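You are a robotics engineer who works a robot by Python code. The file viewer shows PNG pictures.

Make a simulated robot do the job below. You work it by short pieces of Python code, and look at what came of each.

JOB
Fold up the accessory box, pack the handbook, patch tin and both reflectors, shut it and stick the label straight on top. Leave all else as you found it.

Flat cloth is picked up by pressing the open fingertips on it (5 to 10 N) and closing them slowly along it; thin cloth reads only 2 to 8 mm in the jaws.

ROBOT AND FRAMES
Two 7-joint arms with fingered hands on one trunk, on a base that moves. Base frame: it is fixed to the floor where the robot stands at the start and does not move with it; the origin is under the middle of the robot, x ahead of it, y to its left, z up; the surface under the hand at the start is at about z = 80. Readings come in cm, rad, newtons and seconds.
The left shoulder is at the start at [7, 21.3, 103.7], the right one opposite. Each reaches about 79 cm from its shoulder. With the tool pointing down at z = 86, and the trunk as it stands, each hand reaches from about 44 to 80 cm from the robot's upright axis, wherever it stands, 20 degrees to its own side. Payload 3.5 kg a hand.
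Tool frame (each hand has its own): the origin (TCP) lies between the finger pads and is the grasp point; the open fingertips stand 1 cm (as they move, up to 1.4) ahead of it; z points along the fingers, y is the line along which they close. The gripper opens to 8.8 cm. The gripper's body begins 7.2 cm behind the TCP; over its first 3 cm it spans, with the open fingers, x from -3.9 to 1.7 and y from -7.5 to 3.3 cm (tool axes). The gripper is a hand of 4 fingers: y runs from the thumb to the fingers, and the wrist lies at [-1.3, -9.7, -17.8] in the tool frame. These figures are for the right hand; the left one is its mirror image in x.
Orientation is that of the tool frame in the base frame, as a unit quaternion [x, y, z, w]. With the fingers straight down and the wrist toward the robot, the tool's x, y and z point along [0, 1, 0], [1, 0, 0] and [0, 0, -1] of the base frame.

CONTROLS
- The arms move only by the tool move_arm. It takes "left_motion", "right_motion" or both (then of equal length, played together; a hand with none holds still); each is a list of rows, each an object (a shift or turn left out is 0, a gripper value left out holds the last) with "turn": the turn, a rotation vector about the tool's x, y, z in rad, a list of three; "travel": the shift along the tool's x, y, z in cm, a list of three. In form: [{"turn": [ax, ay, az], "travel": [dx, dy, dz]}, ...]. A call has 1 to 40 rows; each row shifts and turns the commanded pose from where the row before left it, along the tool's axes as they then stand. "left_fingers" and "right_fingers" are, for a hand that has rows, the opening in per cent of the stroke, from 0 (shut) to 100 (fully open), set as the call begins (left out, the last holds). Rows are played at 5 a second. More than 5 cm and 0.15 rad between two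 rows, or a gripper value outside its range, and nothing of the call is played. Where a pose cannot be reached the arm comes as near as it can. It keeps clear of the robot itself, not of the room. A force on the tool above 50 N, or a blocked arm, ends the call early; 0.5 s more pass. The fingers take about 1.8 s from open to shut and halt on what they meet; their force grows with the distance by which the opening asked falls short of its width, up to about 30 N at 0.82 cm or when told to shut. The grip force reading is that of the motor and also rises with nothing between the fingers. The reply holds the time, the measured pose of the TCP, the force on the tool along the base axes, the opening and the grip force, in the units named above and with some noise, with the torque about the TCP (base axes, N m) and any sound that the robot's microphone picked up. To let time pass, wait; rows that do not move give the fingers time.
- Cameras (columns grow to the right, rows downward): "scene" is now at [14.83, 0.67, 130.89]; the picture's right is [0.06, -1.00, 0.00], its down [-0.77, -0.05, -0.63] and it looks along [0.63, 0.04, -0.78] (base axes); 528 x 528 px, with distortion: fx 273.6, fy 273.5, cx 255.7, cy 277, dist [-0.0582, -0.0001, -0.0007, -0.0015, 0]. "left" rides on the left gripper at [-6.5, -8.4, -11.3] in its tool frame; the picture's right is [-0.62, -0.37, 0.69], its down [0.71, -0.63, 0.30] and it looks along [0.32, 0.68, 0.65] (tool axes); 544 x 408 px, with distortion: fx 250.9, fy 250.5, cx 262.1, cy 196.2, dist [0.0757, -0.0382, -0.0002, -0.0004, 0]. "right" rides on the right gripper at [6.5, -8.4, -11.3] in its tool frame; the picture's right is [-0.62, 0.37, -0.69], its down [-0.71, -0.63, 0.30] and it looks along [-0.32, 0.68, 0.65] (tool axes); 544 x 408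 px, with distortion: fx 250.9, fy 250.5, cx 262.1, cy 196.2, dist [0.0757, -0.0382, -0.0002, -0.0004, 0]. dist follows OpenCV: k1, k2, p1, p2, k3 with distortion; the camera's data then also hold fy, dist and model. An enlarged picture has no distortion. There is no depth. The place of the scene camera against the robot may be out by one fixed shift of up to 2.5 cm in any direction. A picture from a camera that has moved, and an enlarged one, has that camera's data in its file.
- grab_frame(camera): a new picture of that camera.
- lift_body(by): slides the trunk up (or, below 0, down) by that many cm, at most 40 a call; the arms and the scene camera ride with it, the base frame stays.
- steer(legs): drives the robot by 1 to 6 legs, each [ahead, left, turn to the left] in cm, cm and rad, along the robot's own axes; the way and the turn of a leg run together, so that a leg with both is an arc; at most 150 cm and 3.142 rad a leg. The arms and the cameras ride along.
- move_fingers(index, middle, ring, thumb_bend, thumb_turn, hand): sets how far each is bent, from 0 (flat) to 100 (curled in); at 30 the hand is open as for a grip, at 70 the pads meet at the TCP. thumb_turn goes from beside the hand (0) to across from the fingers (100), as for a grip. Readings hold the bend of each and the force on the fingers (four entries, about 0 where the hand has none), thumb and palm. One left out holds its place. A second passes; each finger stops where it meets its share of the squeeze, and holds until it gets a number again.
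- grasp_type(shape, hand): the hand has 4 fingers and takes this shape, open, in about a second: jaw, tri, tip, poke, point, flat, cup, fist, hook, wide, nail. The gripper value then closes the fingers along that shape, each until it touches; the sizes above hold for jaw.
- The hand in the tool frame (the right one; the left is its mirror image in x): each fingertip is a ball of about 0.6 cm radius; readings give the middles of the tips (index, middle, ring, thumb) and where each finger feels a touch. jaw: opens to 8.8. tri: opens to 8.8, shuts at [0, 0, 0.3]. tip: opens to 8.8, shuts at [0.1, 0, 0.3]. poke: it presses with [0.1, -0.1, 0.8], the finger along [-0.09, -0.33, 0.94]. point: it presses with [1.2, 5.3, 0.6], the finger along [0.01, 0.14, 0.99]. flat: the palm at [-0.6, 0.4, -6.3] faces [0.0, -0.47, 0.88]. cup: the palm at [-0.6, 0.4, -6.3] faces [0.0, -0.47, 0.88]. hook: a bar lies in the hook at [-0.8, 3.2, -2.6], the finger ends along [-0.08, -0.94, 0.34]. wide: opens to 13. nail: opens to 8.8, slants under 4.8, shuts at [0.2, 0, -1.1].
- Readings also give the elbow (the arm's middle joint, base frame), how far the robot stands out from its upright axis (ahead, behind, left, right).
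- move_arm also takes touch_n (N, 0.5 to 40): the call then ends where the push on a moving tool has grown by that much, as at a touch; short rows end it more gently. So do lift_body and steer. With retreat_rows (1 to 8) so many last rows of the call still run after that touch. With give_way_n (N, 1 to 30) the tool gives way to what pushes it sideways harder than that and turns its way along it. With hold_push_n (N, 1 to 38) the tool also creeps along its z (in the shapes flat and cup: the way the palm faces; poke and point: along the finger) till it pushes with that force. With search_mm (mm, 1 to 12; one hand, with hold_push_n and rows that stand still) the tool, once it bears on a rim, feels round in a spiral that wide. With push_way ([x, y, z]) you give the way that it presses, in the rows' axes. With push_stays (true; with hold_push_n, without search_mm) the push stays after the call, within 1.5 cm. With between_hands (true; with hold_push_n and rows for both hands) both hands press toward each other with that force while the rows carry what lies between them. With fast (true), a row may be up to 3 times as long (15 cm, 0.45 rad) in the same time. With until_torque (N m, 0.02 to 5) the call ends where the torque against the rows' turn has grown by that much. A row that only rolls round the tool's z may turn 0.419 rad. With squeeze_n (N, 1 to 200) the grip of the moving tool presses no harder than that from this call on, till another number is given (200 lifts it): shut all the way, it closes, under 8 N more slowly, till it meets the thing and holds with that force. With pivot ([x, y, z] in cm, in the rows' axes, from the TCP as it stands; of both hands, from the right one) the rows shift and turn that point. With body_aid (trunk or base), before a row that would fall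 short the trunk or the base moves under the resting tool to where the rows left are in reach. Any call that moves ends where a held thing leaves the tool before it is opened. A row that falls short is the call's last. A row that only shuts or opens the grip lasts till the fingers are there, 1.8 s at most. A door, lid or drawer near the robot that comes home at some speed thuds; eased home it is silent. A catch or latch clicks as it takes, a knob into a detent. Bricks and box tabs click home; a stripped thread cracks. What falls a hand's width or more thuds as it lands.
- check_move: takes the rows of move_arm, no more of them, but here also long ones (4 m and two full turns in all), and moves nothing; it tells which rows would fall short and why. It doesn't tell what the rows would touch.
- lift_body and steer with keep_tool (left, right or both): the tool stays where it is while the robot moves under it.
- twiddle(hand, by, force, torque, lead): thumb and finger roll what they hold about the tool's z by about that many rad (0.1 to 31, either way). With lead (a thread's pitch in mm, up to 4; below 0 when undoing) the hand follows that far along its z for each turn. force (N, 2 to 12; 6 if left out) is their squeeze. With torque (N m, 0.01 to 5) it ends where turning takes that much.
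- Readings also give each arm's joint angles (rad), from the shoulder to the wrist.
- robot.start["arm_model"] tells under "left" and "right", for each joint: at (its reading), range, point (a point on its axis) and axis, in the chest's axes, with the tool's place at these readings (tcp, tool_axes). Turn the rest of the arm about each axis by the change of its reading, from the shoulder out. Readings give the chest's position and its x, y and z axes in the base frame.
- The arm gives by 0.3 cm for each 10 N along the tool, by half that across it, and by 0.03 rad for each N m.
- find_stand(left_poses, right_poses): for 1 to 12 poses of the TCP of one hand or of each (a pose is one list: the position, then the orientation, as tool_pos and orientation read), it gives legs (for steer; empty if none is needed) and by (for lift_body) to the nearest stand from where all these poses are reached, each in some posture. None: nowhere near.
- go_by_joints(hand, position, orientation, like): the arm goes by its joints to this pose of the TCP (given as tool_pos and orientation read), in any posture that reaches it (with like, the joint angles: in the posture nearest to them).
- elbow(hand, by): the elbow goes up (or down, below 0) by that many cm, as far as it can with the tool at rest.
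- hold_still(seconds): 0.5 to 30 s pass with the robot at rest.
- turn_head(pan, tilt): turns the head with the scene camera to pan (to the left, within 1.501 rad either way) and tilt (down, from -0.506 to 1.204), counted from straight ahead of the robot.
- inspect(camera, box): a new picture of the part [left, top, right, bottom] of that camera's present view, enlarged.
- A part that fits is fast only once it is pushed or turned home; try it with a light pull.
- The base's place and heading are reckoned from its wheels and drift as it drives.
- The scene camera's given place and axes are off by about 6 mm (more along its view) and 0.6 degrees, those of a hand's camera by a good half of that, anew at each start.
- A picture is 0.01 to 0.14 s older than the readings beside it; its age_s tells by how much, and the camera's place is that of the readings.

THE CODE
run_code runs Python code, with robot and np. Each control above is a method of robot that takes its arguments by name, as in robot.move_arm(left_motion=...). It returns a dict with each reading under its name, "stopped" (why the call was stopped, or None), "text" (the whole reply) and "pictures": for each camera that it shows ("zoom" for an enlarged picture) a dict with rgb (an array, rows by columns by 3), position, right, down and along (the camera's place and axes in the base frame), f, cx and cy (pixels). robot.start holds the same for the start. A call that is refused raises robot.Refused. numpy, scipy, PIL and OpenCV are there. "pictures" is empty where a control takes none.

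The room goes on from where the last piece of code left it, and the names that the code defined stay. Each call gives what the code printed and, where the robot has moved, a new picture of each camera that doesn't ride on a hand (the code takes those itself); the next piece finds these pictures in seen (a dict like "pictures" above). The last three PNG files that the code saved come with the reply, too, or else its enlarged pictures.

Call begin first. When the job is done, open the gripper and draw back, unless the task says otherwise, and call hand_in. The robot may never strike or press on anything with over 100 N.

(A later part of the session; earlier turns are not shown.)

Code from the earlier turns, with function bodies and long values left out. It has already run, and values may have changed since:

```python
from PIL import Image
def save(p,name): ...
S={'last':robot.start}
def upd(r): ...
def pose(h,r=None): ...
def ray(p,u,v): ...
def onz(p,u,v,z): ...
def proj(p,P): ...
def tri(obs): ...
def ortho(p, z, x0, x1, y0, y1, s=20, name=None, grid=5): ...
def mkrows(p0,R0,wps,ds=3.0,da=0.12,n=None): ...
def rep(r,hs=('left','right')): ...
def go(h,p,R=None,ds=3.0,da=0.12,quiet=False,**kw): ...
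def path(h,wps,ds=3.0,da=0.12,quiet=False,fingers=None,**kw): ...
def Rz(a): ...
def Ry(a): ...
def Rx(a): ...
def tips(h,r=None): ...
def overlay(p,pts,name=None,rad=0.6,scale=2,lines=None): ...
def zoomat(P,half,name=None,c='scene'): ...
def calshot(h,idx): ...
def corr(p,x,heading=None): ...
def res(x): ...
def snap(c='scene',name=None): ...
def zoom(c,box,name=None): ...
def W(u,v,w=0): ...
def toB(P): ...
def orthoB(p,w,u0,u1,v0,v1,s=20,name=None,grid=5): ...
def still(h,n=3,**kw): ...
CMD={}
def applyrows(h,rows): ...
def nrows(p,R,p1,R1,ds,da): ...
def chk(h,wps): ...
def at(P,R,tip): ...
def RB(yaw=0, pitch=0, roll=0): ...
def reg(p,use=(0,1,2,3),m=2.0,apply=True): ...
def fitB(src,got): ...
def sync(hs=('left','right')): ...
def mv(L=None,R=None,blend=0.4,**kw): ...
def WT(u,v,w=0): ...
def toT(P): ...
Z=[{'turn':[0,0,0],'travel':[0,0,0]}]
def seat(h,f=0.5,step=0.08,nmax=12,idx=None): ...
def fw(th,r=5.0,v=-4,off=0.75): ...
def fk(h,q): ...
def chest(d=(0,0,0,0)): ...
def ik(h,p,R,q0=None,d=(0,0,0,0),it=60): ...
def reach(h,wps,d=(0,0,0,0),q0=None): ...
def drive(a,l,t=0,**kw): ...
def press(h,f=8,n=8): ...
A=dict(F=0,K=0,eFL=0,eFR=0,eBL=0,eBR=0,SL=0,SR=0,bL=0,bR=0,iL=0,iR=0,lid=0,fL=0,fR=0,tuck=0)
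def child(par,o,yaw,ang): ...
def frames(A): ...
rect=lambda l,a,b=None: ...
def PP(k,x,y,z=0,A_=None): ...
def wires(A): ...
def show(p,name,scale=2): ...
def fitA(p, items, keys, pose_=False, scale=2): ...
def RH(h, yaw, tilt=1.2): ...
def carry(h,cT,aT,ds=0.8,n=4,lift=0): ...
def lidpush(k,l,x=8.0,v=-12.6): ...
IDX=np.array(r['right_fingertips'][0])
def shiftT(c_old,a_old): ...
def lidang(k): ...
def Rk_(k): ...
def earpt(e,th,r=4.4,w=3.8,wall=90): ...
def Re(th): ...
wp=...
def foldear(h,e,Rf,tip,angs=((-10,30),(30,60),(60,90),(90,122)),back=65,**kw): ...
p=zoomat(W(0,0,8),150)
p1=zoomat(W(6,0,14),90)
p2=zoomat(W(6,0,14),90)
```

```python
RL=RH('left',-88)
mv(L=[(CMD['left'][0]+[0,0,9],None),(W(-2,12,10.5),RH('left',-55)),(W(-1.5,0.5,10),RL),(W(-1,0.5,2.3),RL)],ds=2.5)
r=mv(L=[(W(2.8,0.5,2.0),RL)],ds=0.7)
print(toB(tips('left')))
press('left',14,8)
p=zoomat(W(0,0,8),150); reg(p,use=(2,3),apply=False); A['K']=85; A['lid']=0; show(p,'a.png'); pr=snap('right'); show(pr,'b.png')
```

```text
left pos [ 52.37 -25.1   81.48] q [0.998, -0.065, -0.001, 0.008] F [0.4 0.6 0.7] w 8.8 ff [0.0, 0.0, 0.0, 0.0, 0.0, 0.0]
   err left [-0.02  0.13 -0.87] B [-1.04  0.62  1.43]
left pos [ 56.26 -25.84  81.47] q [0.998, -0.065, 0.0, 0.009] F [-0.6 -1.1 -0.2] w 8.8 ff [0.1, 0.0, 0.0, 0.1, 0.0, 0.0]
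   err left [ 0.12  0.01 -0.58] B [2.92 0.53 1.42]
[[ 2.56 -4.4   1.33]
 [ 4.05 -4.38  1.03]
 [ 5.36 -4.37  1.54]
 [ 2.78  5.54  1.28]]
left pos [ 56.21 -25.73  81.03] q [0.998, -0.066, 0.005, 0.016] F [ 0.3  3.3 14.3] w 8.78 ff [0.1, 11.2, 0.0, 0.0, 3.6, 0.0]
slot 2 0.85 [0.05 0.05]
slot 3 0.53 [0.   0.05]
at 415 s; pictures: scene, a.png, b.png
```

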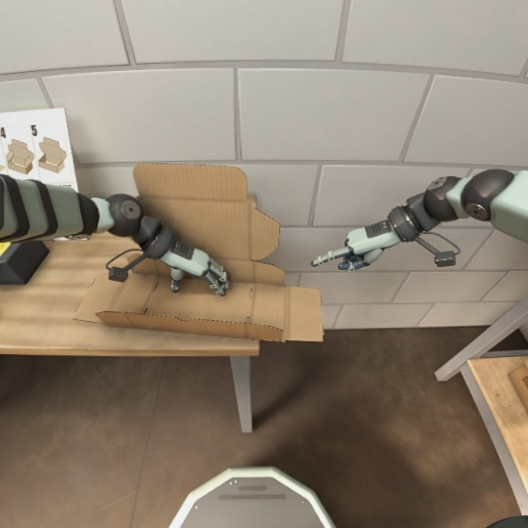

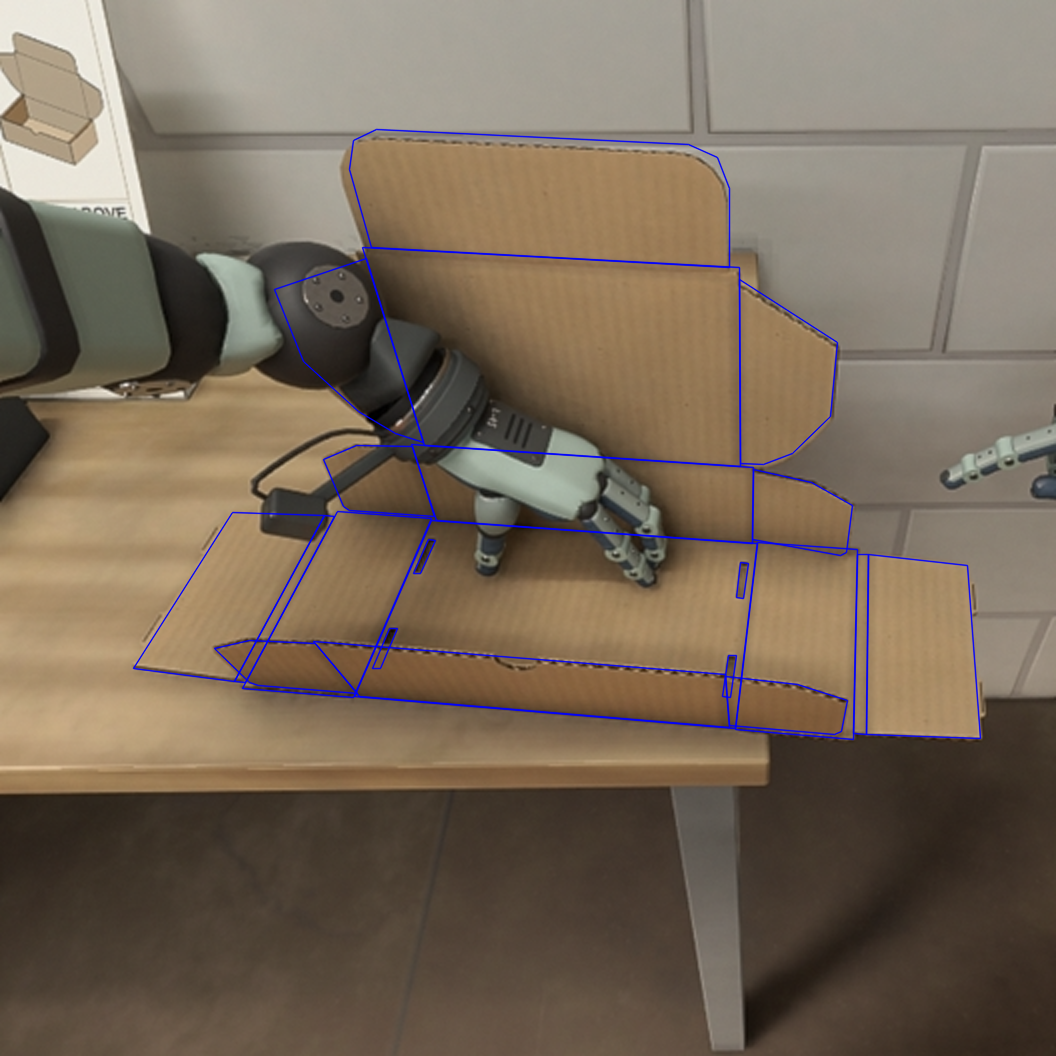

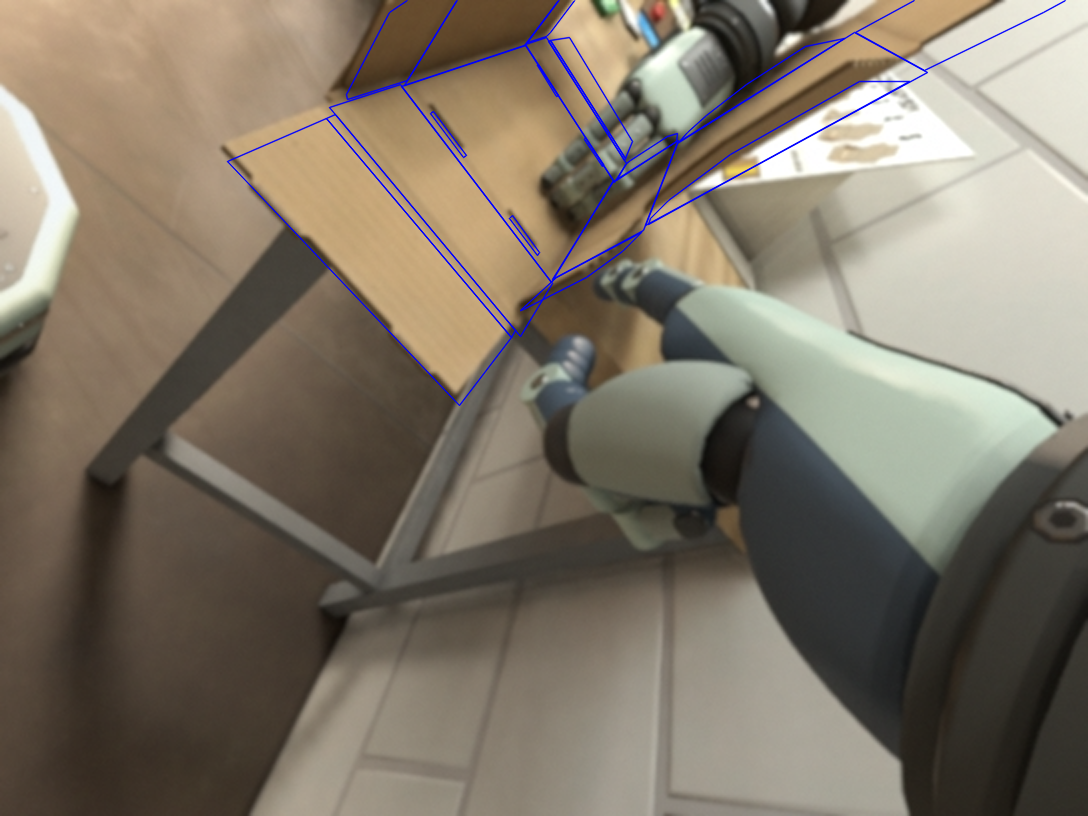

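```python
def press(h,f=8,n=8):
    r=upd(robot.move_arm(**{h+'_motion':Z*n},hold_push_n=f,push_stays=True)); p,R=pose(h); CMD[h]=(p+R[:,2]*0.03*f,CMD[h][1]); rep(r,[h]); return r
CMD['left']=(pose('left')[0]-[0,0,0.42],CMD['left'][1])
def Re(th): return RB(np.interp(th,[0,90],[106,98]),-10)
kw=dict(r=4.9,w=2.0,wall=87)
wp=[at(W(10,-20,6),RB(100,0),IDX),at(earpt('eBR',-18,**kw),Re(0),IDX)]
print(chk('right',wp+[at(earpt('eBR',t,**kw),Re(t),IDX) for t in (0,30,60,90,122)]).split('\n')[0])
mv(R=wp,ds=2)
def foldear(h,e,Rf,tip,angs=((-10,20),(20,45),(45,70),(70,95),(95,122)),back=65,lim=3.2,**kw):
    K_='L' if h=='left' else 'R'; ok=True
    for a,b in angs:
        r=mv(**{K_:[at(earpt(e,t,**kw),Rf(t),tip) for t in np.linspace(a,b,4)[1:]]},ds=0.7,da=0.06,quiet=True,blend=0.2)
        print(e,b,r[h+'_finger forces'],r[h+'_contact_force'],toB(tips(h)[0]),r['stopped'],'reach' in r['text'])
        if r['stopped'] or max(r[h+'_finger forces'])>lim: ok=False; break
    S['pk']=zoomat(W(0,0,4),130); S['pkh']=snap(h); A[e]=b
    if ok: mv(**{K_:[at(earpt(e,t,**kw),Rf(t),tip) for t in np.linspace(b,back,5)[1:]]},ds=0.7,da=0.06,quiet=True)
    return ok
ok=foldear('right','eBR',Re,IDX,**kw)
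show(S['pk'],'a.png')
if ok:
    mv(R=[at(W(2,-17,5),RB(90,0),IDX),at(W(-3,-20,9),RB(70,0),IDX)],quiet=True)
    A['eBR']=86
    p=zoomat(W(0,0,4),130); reg(p,use=(2,3),apply=False); show(p,'b.png')
```

```text
every row is in reach
right pos [ 61.94 -50.24  81.15] q [-0.055, 0.995, -0.085, 0.004] F [ 1.1 -0.1 -0.2] w 3.65 ff [0.0, 0.1, 0.0, 0.1, 0.0, 0.0]
   err right [ 0.21 -0.04 -0.09] B [ 12.5  -22.62   1.1 ]
eBR 20 [0.9, 0.1, 0.0, 0.1, 0.0, 0.0] [0.8, 0.2, -0.3] [  5.74 -15.4    1.78] None False
eBR 45 [0.9, 0.1, 0.0, 0.0, 0.0, 0.1] [1.1, -0.8, -0.9] [  3.86 -15.17   1.64] None False
eBR 70 [0.7, 0.0, 0.0, 0.1, 0.0, 0.1] [0.0, -0.5, -0.7] [  2.45 -12.87   2.02] None False
eBR 95 [0.8, 0.1, 0.0, 0.0, 0.0, 0.1] [-0.6, 0.2, 0.7] [  2.06 -11.11   2.1 ] None False
eBR 122 [0.7, 0.0, 0.0, 0.0, 0.0, 1.1] [-1.3, -1.4, -0.1] [ 1.93 -8.75  2.03] None False
slot 2 0.59 [-0.95 -0.95]
slot 3 0.52 [0. 0.]
at 431 s; pictures: scene, a.png, b.png
```

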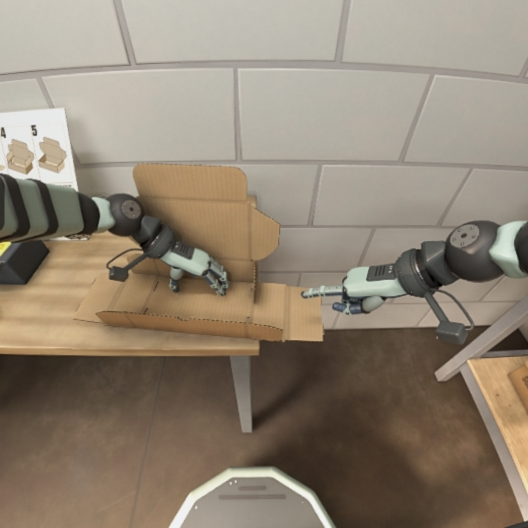

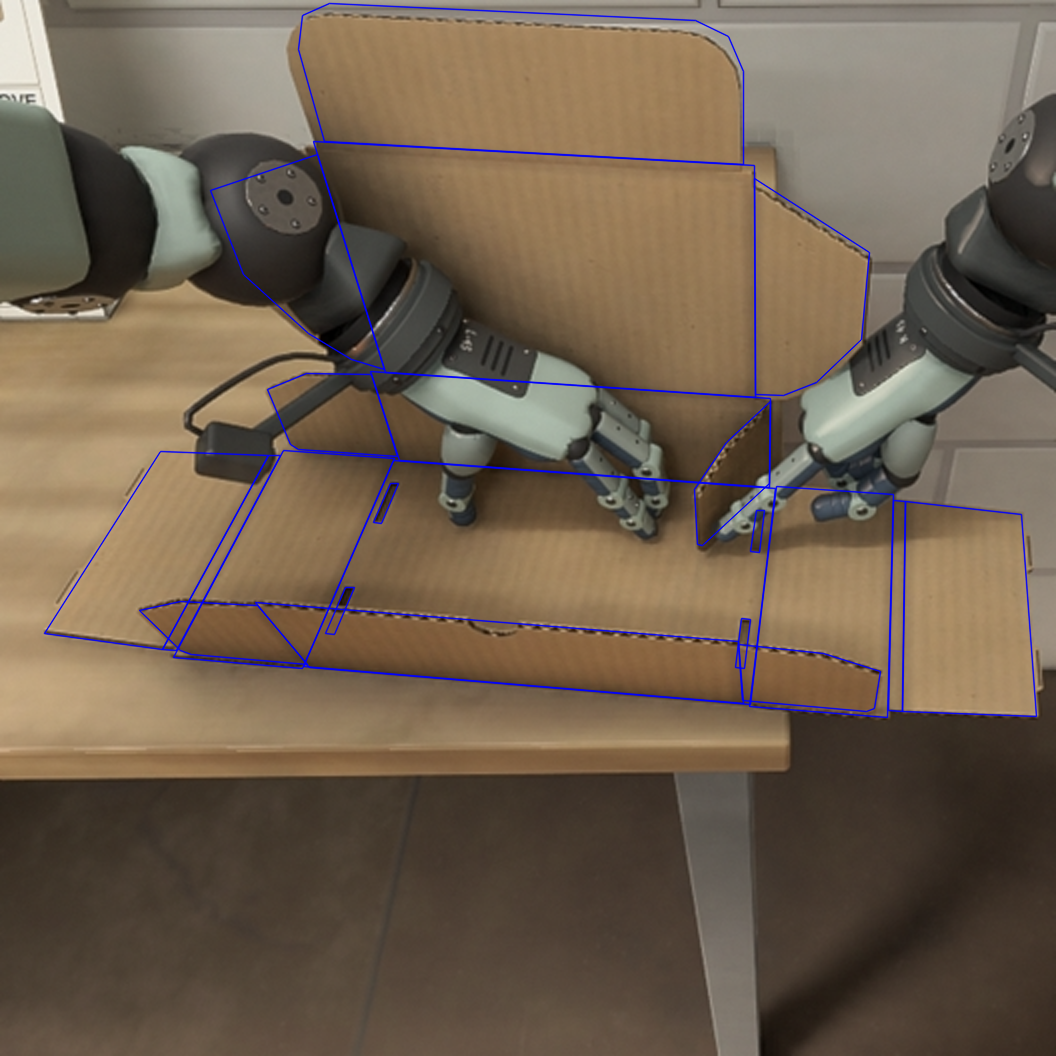

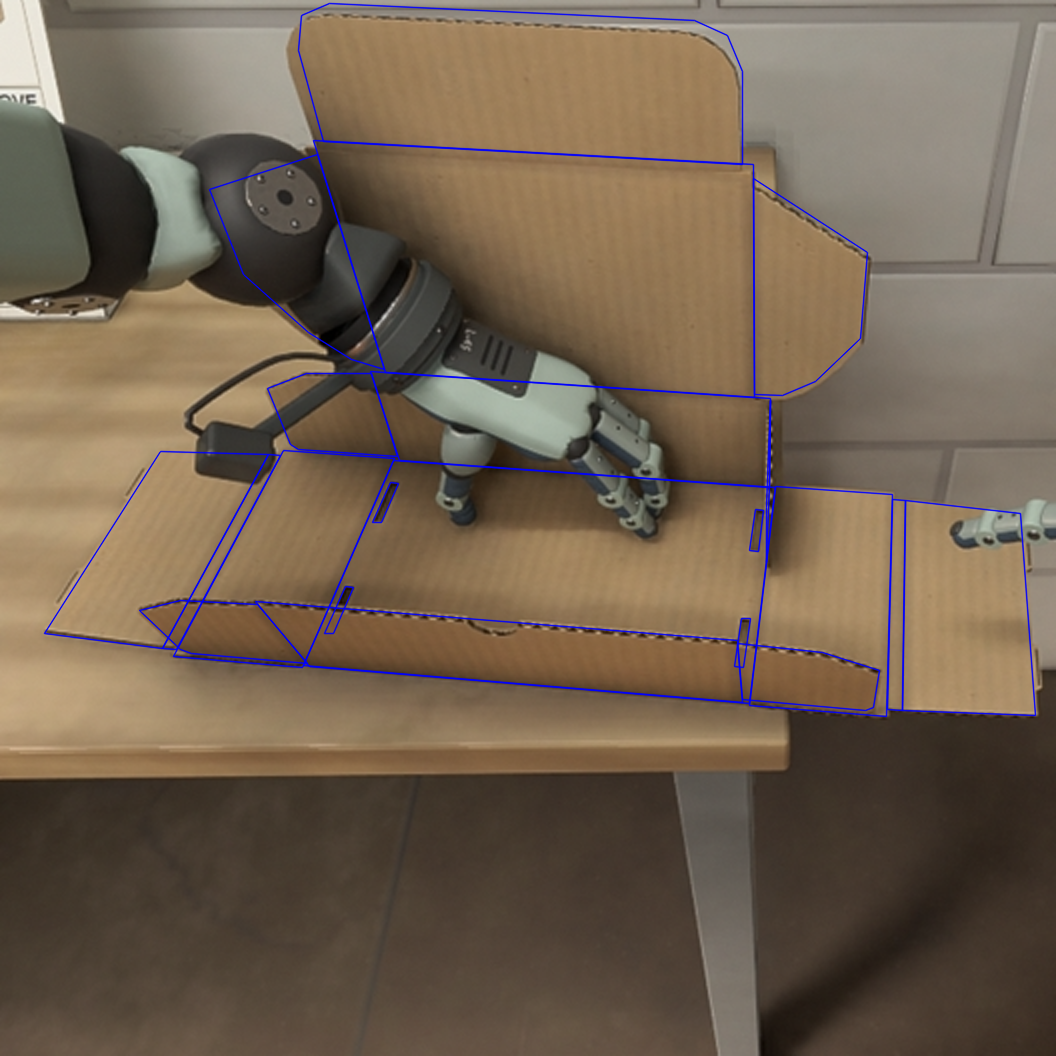

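```python
kw=dict(r=4.9,w=2.0,wall=86)
for y0 in (60,70,75):
    def Re(th): return RB(np.interp(th,[0,90],[y0,75]),-10)
    wp=[at(W(-8,-21,10),RB(y0,-5),IDX),at(W(-9.5,-19,4),RB(y0,-10),IDX),at(earpt('eFR',-18,**kw),Re(0),IDX)]
    t=chk('right',wp+[at(earpt('eFR',t,**kw),Re(t),IDX) for t in (0,30,60,90,122)]).split('\n')[0]; print(y0,t)
    if t.startswith('every'): break
if t.startswith('every'):
    mv(R=wp,ds=2)
    ok=foldear('right','eFR',Re,IDX,**kw)
    show(S['pk'],'a.png')
    if ok:
        mv(R=[at(W(-3,-17,5),RB(75,-5),IDX),at(W(-3,-21,9),RB(75,0),IDX)],quiet=True)
        A['eFR']=86
        p=zoomat(W(0,0,4),130); show(p,'b.png')
```

```text
60 right hand would fall short: row 2 (row 2: joint 4 at its end (1 is at the shoulder); short by 2.0 cm and 0.035 rad; another posture of the arm reaches the last pose; with body_aid the robot looks for a place from which the rows are in reach)
70 every row is in reach
right pos [ 38.81 -46.85  81.19] q [0.255, 0.963, -0.084, -0.022] F [-0.2 -0.2  0.1] w 3.67 ff [0.0, 0.0, 0.0, 0.0, 0.2, 0.0]
   err right [ 0.02  0.04 -0.01] B [-10.87 -23.05   1.14]
eFR 20 [1.3, 0.0, 0.1, 0.0, 0.1, 0.1] [-1.4, -0.7, -0.4] [ -6.11 -15.29   1.94] None False
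eFR 45 [0.8, 0.0, 0.0, 0.0, 0.0, 0.1] [-0.1, -0.3, 0.3] [ -4.06 -14.42   2.06] None False
eFR 70 [0.9, 0.0, 0.1, 0.1, 0.1, 0.0] [-1.3, -0.8, -0.5] [ -2.97 -12.94   2.03] None False
eFR 95 [0.8, 0.0, 0.1, 0.1, 0.0, 0.1] [-0.4, -2.1, -0.5] [ -1.96 -11.1    2.1 ] None False
eFR 122 [1.0, 0.0, 0.0, 0.1, 0.0, 0.0] [0.7, -0.7, 0.2] [-2.51 -8.71  1.86] None False
at 450 s; pictures: scene, a.png, b.png
```

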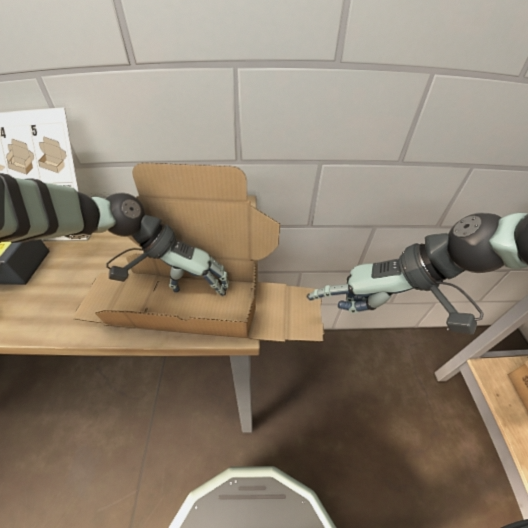

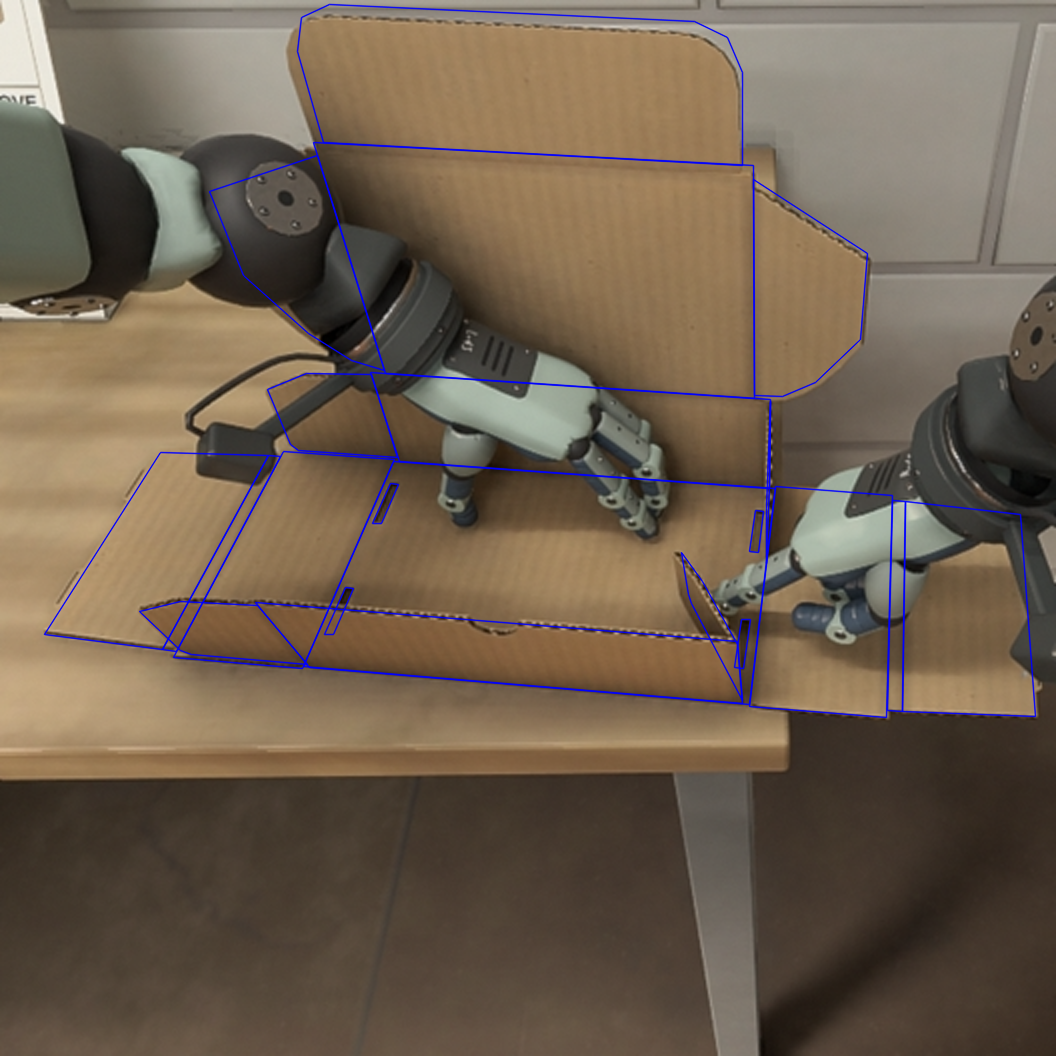

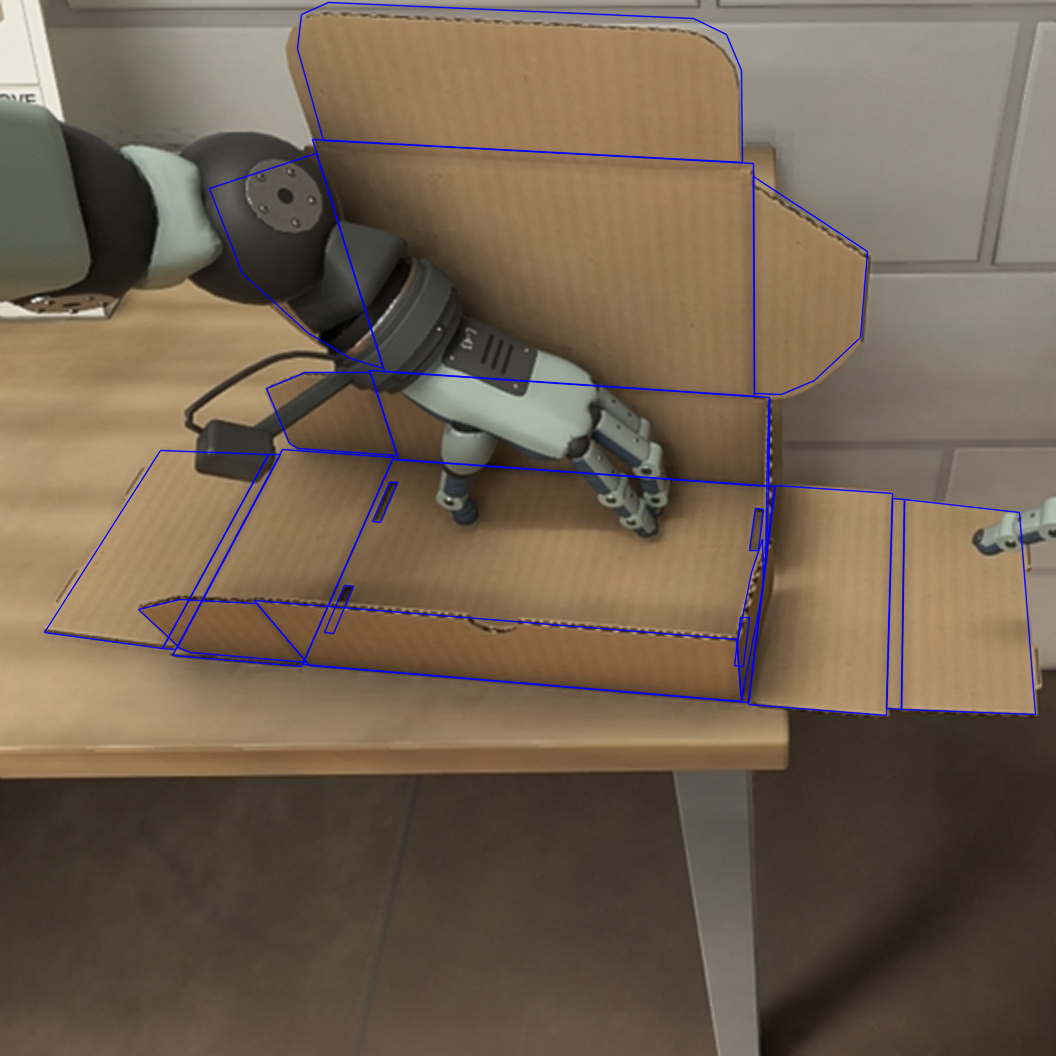

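```python
mv(L=[(W(2.6,0.5,2.0),RL),(W(-1,0.5,2.5),RL),(W(-1.5,0.5,10),RL),(W(-1,22,12),RB(-75))],ds=2.5,quiet=True)
def idxshape(h):
    upd(robot.move_fingers(index=0,middle=100,ring=100,thumb_bend=30,thumb_turn=50,hand=h))
    upd(robot.move_fingers(index=0,middle=100,ring=100,thumb_bend=30,thumb_turn=50,hand=h))
    upd(robot.move_fingers(thumb_bend=100,thumb_turn=100,hand=h)); r=upd(robot.hold_still(seconds=1)); print(r[h+'_fingertips'],r[h+'_bend'])
    return np.array(r[h+'_fingertips'][0])
IDXL=idxshape('left')
mv(R=[(W(-2,-24,12),RB(80))],quiet=True)
upd(robot.grasp_type(shape='jaw',hand='right')); r=still('right',8,fingers=100); print(r['right_fingertips'])
p=zoomat(W(0,0,8),150); reg(p,use=(0,3),apply=False); show(p,'a.png')
RR=RH('right',88,1.8)
wp=[(W(-1.8,-0.5,10.5),RR),(W(-1,-0.5,2.0),RR),(W(2.8,-0.5,1.8),RR)]
print(chk('right',wp).split('\n')[0])
def ReB(th): return RB(-np.interp(th,[0,90],[106,98]),-10)
def ReF(th): return RB(-np.interp(th,[0,90],[70,75]),-10)
kw=dict(r=4.9,w=2.0,wall=87)
for d in ((0,0,0,0),(-4,6,0,0)):
    print(reach('left',[at(earpt('eBL',t,**kw),ReB(t),IDXL) for t in (-18,30,90,122)],d)[0],reach('left',[at(earpt('eFL',t,**kw),ReF(t),IDXL) for t in (-18,30,90,122)],d)[0],reach('right',wp,d)[0])
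```

```text
[[-0.94, 8.14, -1.96], [0.77, -0.68, -4.82], [2.13, -0.79, -5.29], [-0.95, 2.97, -2.91]] [0.0, 100.0, 100.0, 100.0, 93.0]
[[0.6, 4.91, 0.17], [-0.91, 5.0, 0.29], [-2.28, 5.0, 0.13], [0.0, -4.97, 0.11]]
slot 0 0.91 [ 0.1  -0.05]
slot 3 0.53 [-1.5  -0.45]
every row is in reach
[1.5, 0.0, 0.0, 0.0] [0.0, 0.0, 0.0, 0.0] [0.0, 0.0, 0.0]
[4.4, 0.0, 0.0, 0.0] [0.0, 0.0, 0.0, 0.0] [0.0, 0.0, 0.0]
at 465 s; pictures: scene, a.png
```

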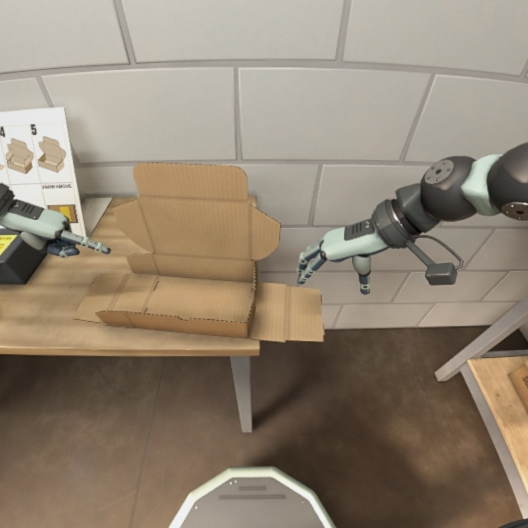

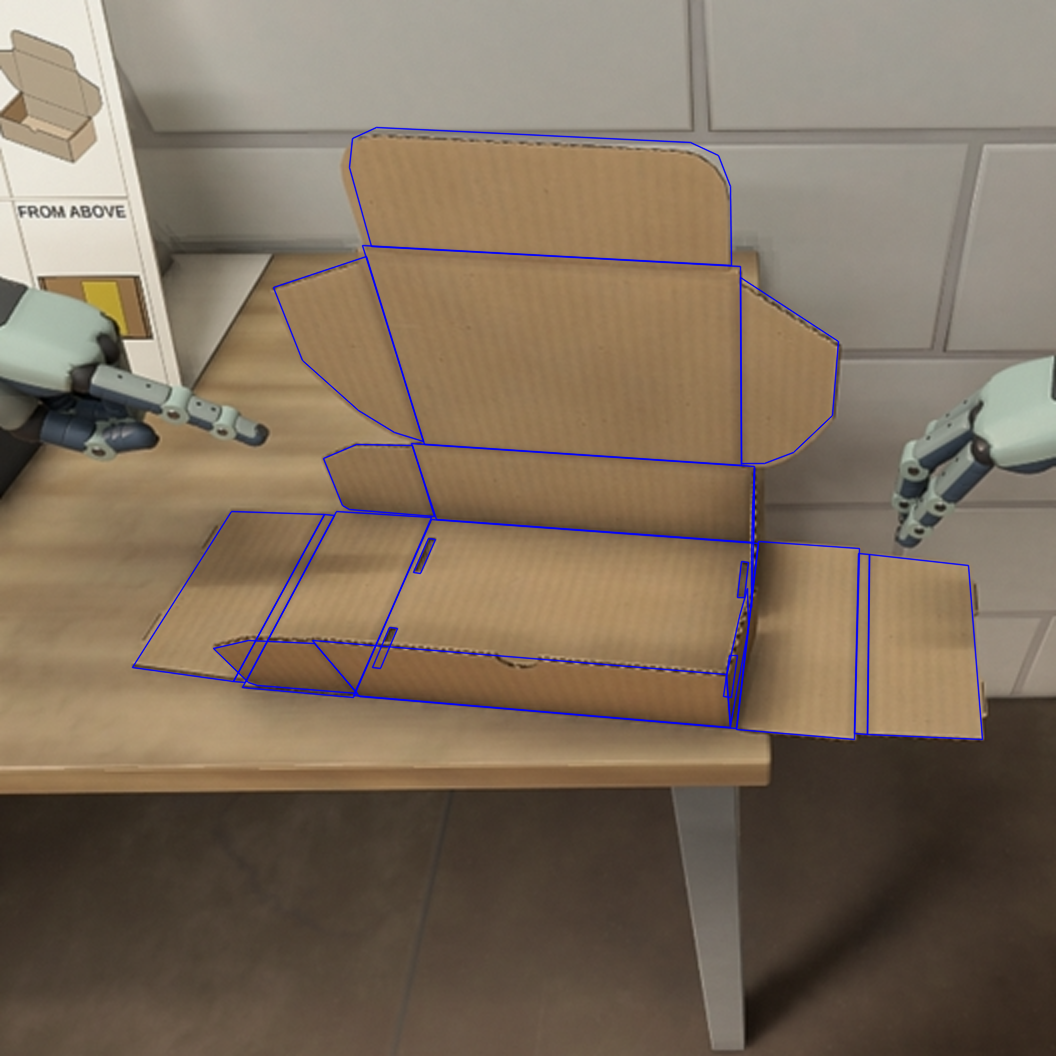

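```python
mv(R=wp[:2],ds=2.5,quiet=True); mv(R=wp[2:],ds=0.7,quiet=True)
press('right',14,8)
def ReB(th): return RB(-np.interp(th,[0,90],[97,95]),-10)
wl=[at(W(5,21,9),RB(-90,-5),IDXL),at(W(9.5,18.5,6),ReB(0),IDXL),at(earpt('eBL',-18,**kw),ReB(0),IDXL)]
t=chk('left',wl+[at(earpt('eBL',t,**kw),ReB(t),IDXL) for t in (0,30,60,90,122)]).split('\n')[0]; print(t)
if t.startswith('every'):
    mv(L=wl,ds=2)
    ok=foldear('left','eBL',ReB,IDXL,**kw)
    show(S['pk'],'a.png')
    if ok:
        mv(L=[at(W(2,17,5),RB(-90,-5),IDXL),at(W(-1,21,9),RB(-80,-5),IDXL)],quiet=True)
        A['eBL']=86
        p=zoomat(W(0,3,4),140); show(p,'b.png')
```

```text
right pos [ 56.05 -26.59  81.01] q [0.096, 0.995, 0.021, 0.006] F [-1.8 -2.1 13.7] w 8.05 ff [0.0, 7.9, 0.0, 0.1, 6.3, 0.0]
left hand would fall short: row 2, 3 (row 2: the arm is stretched; short by 4.1 cm and 0.087 rad; another posture of the arm reaches the last pose; with body_aid the robot looks for a place from which the rows are in reach)
at 475 s; pictures: scene
```

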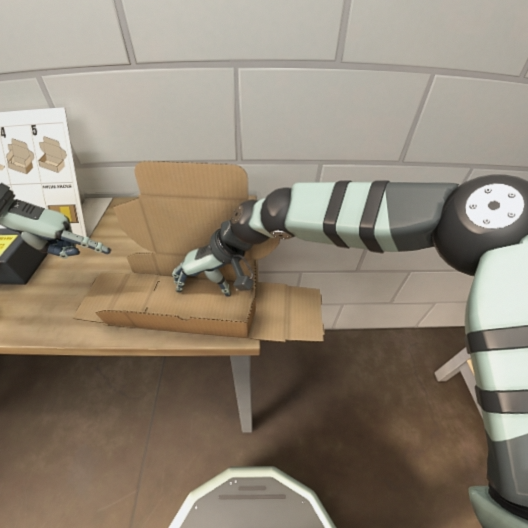

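```python
for y0,pit in ((88,-8),(85,-5),(80,-5)):
    def ReB(th): return RB(-np.interp(th,[0,60],[y0,95]),pit)
    wl=[at(W(5,21,8),RB(-80,pit),IDXL),at(W(8.5,19,4),RB(-80,pit),IDXL),at(earpt('eBL',-14,**kw),ReB(0),IDXL)]
    t=chk('left',wl+[at(earpt('eBL',t,**kw),ReB(t),IDXL) for t in (0,30,60,90,122)]).split('\n')[0]; print(y0,t)
    if t.startswith('every'): break
if t.startswith('every'):
    mv(L=wl,ds=2)
    ok=foldear('left','eBL',ReB,IDXL,**kw)
    show(S['pk'],'a.png')
    if ok:
        mv(L=[at(W(2,17,5),RB(-90,-5),IDXL),at(W(-1,21,9),RB(-80,-5),IDXL)],quiet=True)
        A['eBL']=86
        p=zoomat(W(0,3,4),140); show(p,'b.png')
```

```text
88 every row is in reach
left pos [66.43 -4.17 81.14] q [0.996, -0.063, 0.006, -0.067] F [ 0.1 -0.2 -0.1] w 3.62 ff [0.0, 0.0, 0.0, 0.0, 0.1, 0.0]
   err left [0.1  0.06 0.  ] B [ 9.43 23.56  1.09]
eBL 20 [1.2, 0.1, 0.1, 0.1, 0.0, 0.1] [1.6, -0.3, -0.1] [ 5.54 15.63  2.07] None False
eBL 45 [1.1, 0.1, 0.0, 0.1, 0.1, 0.0] [0.5, 0.0, 0.8] [ 3.39 14.2   2.45] None False
eBL 70 [0.8, 0.0, 0.0, 0.0, 0.1, 0.1] [0.4, 0.8, -0.7] [ 1.62 12.78  2.52] None False
eBL 95 [0.5, 0.0, 0.0, 0.1, 0.0, 0.0] [0.1, 0.4, 0.2] [ 1.95 10.99  2.31] None False
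eBL 122 [0.7, 0.0, 0.0, 0.1, 0.0, 0.1] [0.2, 1.0, 0.3] [1.99 9.18 1.8 ] None False
at 491 s; pictures: scene, a.png, b.png
```

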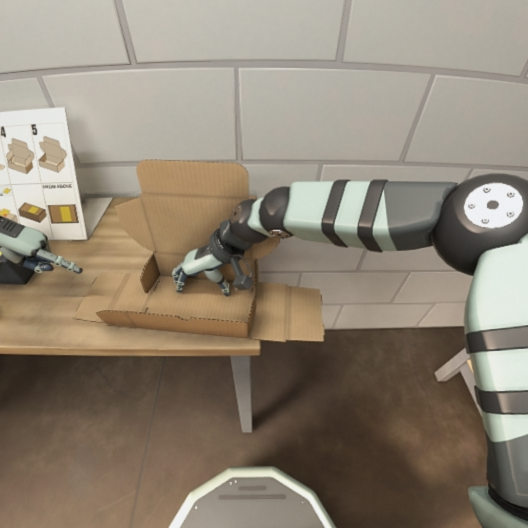

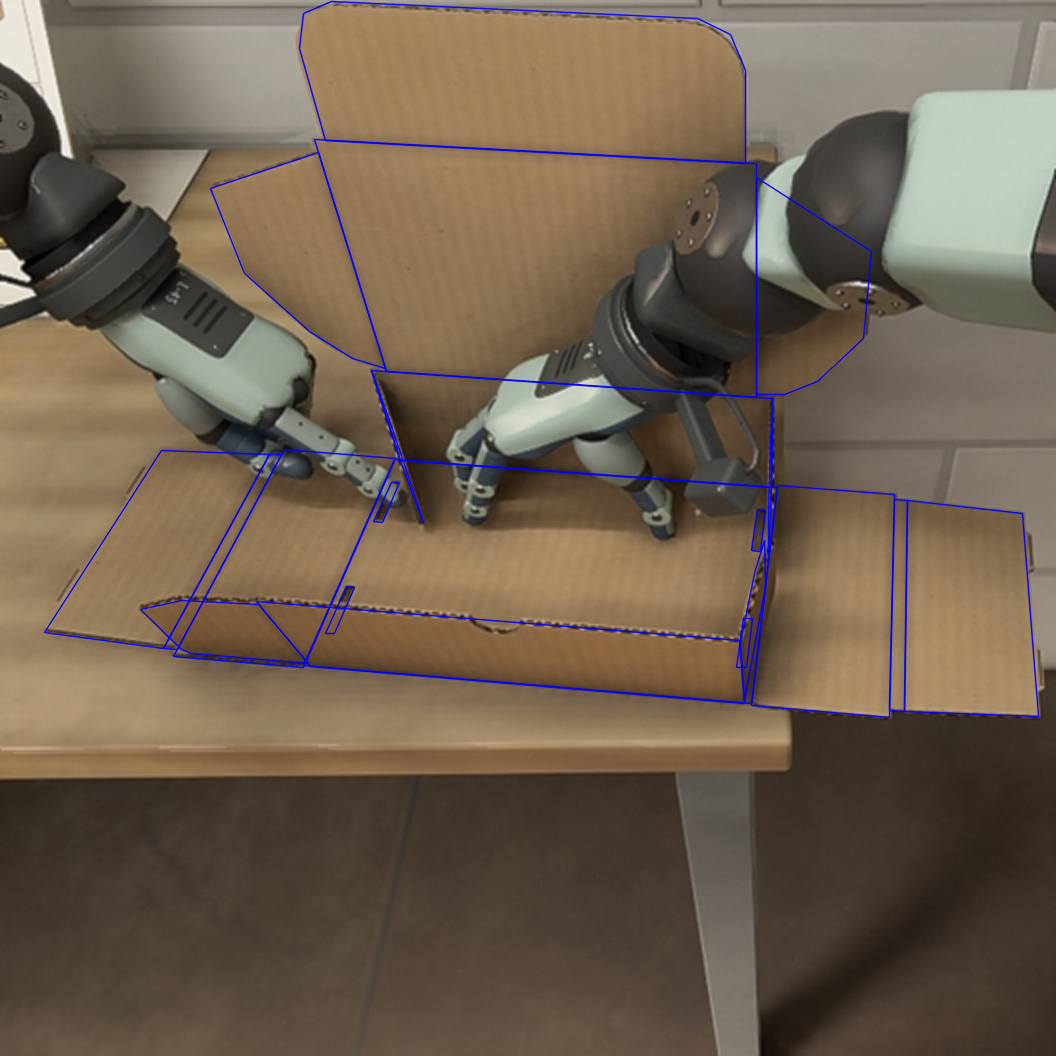

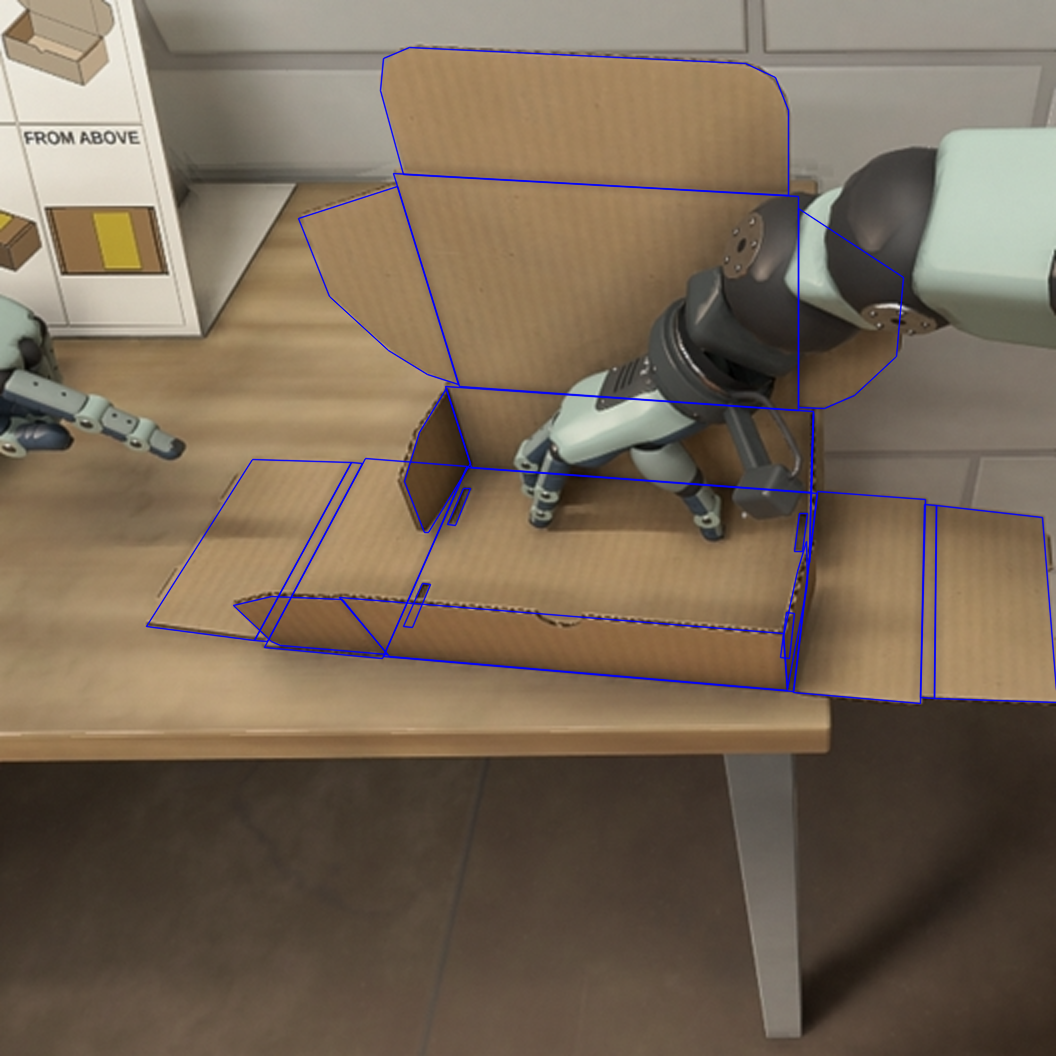

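```python
kw=dict(r=4.9,w=2.0,wall=86)
def ReF(th): return RB(-np.interp(th,[0,90],[68,75]),-10)
wl=[at(W(-8,21,9),RB(-70,-5),IDXL),at(W(-9.5,19,4),ReF(0),IDXL),at(earpt('eFL',-18,**kw),ReF(0),IDXL)]
t=chk('left',wl+[at(earpt('eFL',t,**kw),ReF(t),IDXL) for t in (0,30,60,90,122)]).split('\n')[0]; print(t)
if t.startswith('every'):
    mv(L=wl,ds=2)
    ok=foldear('left','eFL',ReF,IDXL,angs=((-10,20),(20,45),(45,70),(70,95),(95,123)),**kw)
    if ok:
        mv(L=[at(W(-3,17,5),RB(-75,-5),IDXL),at(W(-2,21,10),RB(-70,-5),IDXL)],quiet=True)
        A['eFL']=86
        mv(R=[(W(2.6,-0.5,2.0),RR),(W(-1,-0.5,2.5),RR),(W(-1.5,-0.5,10.5),RR),(W(-2,-25,12),RB(85))],ds=2.5,quiet=True)
        p=zoomat(W(0,0,8),150); show(p,'a.png'); pr=snap('right'); show(pr,'b.png'); pl=snap('left'); show(pl,'c.png')
```

```text
every row is in reach
left pos [45.83 -0.97 81.49] q [0.99, 0.109, -0.008, -0.089] F [ 0.5  0.5 -0.2] w 3.59 ff [0.0, 0.1, 0.0, 0.0, 0.0, 0.0]
   err left [-0.06  0.3   0.12] B [-11.42  23.37   1.44]
eFL 20 [0.9, 0.1, 0.1, 0.1, 0.1, 0.0] [-1.8, 0.3, 1.0] [-5.81 15.55  2.18] None False
eFL 45 [0.9, 0.0, 0.0, 0.0, 0.1, 0.0] [-0.5, 0.9, -0.4] [-4.22 13.71  2.91] None False
eFL 70 [0.4, 0.1, 0.0, 0.0, 0.1, 0.0] [-0.1, -0.8, 0.2] [-1.59 13.32  2.27] None False
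eFL 95 [0.8, 0.0, 0.0, 0.0, 0.0, 0.0] [0.9, 0.7, -0.4] [-2.45 10.04  3.21] None False
eFL 123 [0.6, 0.0, 0.0, 0.0, 0.0, 0.0] [-0.5, 0.9, -0.7] [-1.64  9.05  2.13] None False
at 513 s; pictures: scene, a.png, b.png, c.png
```

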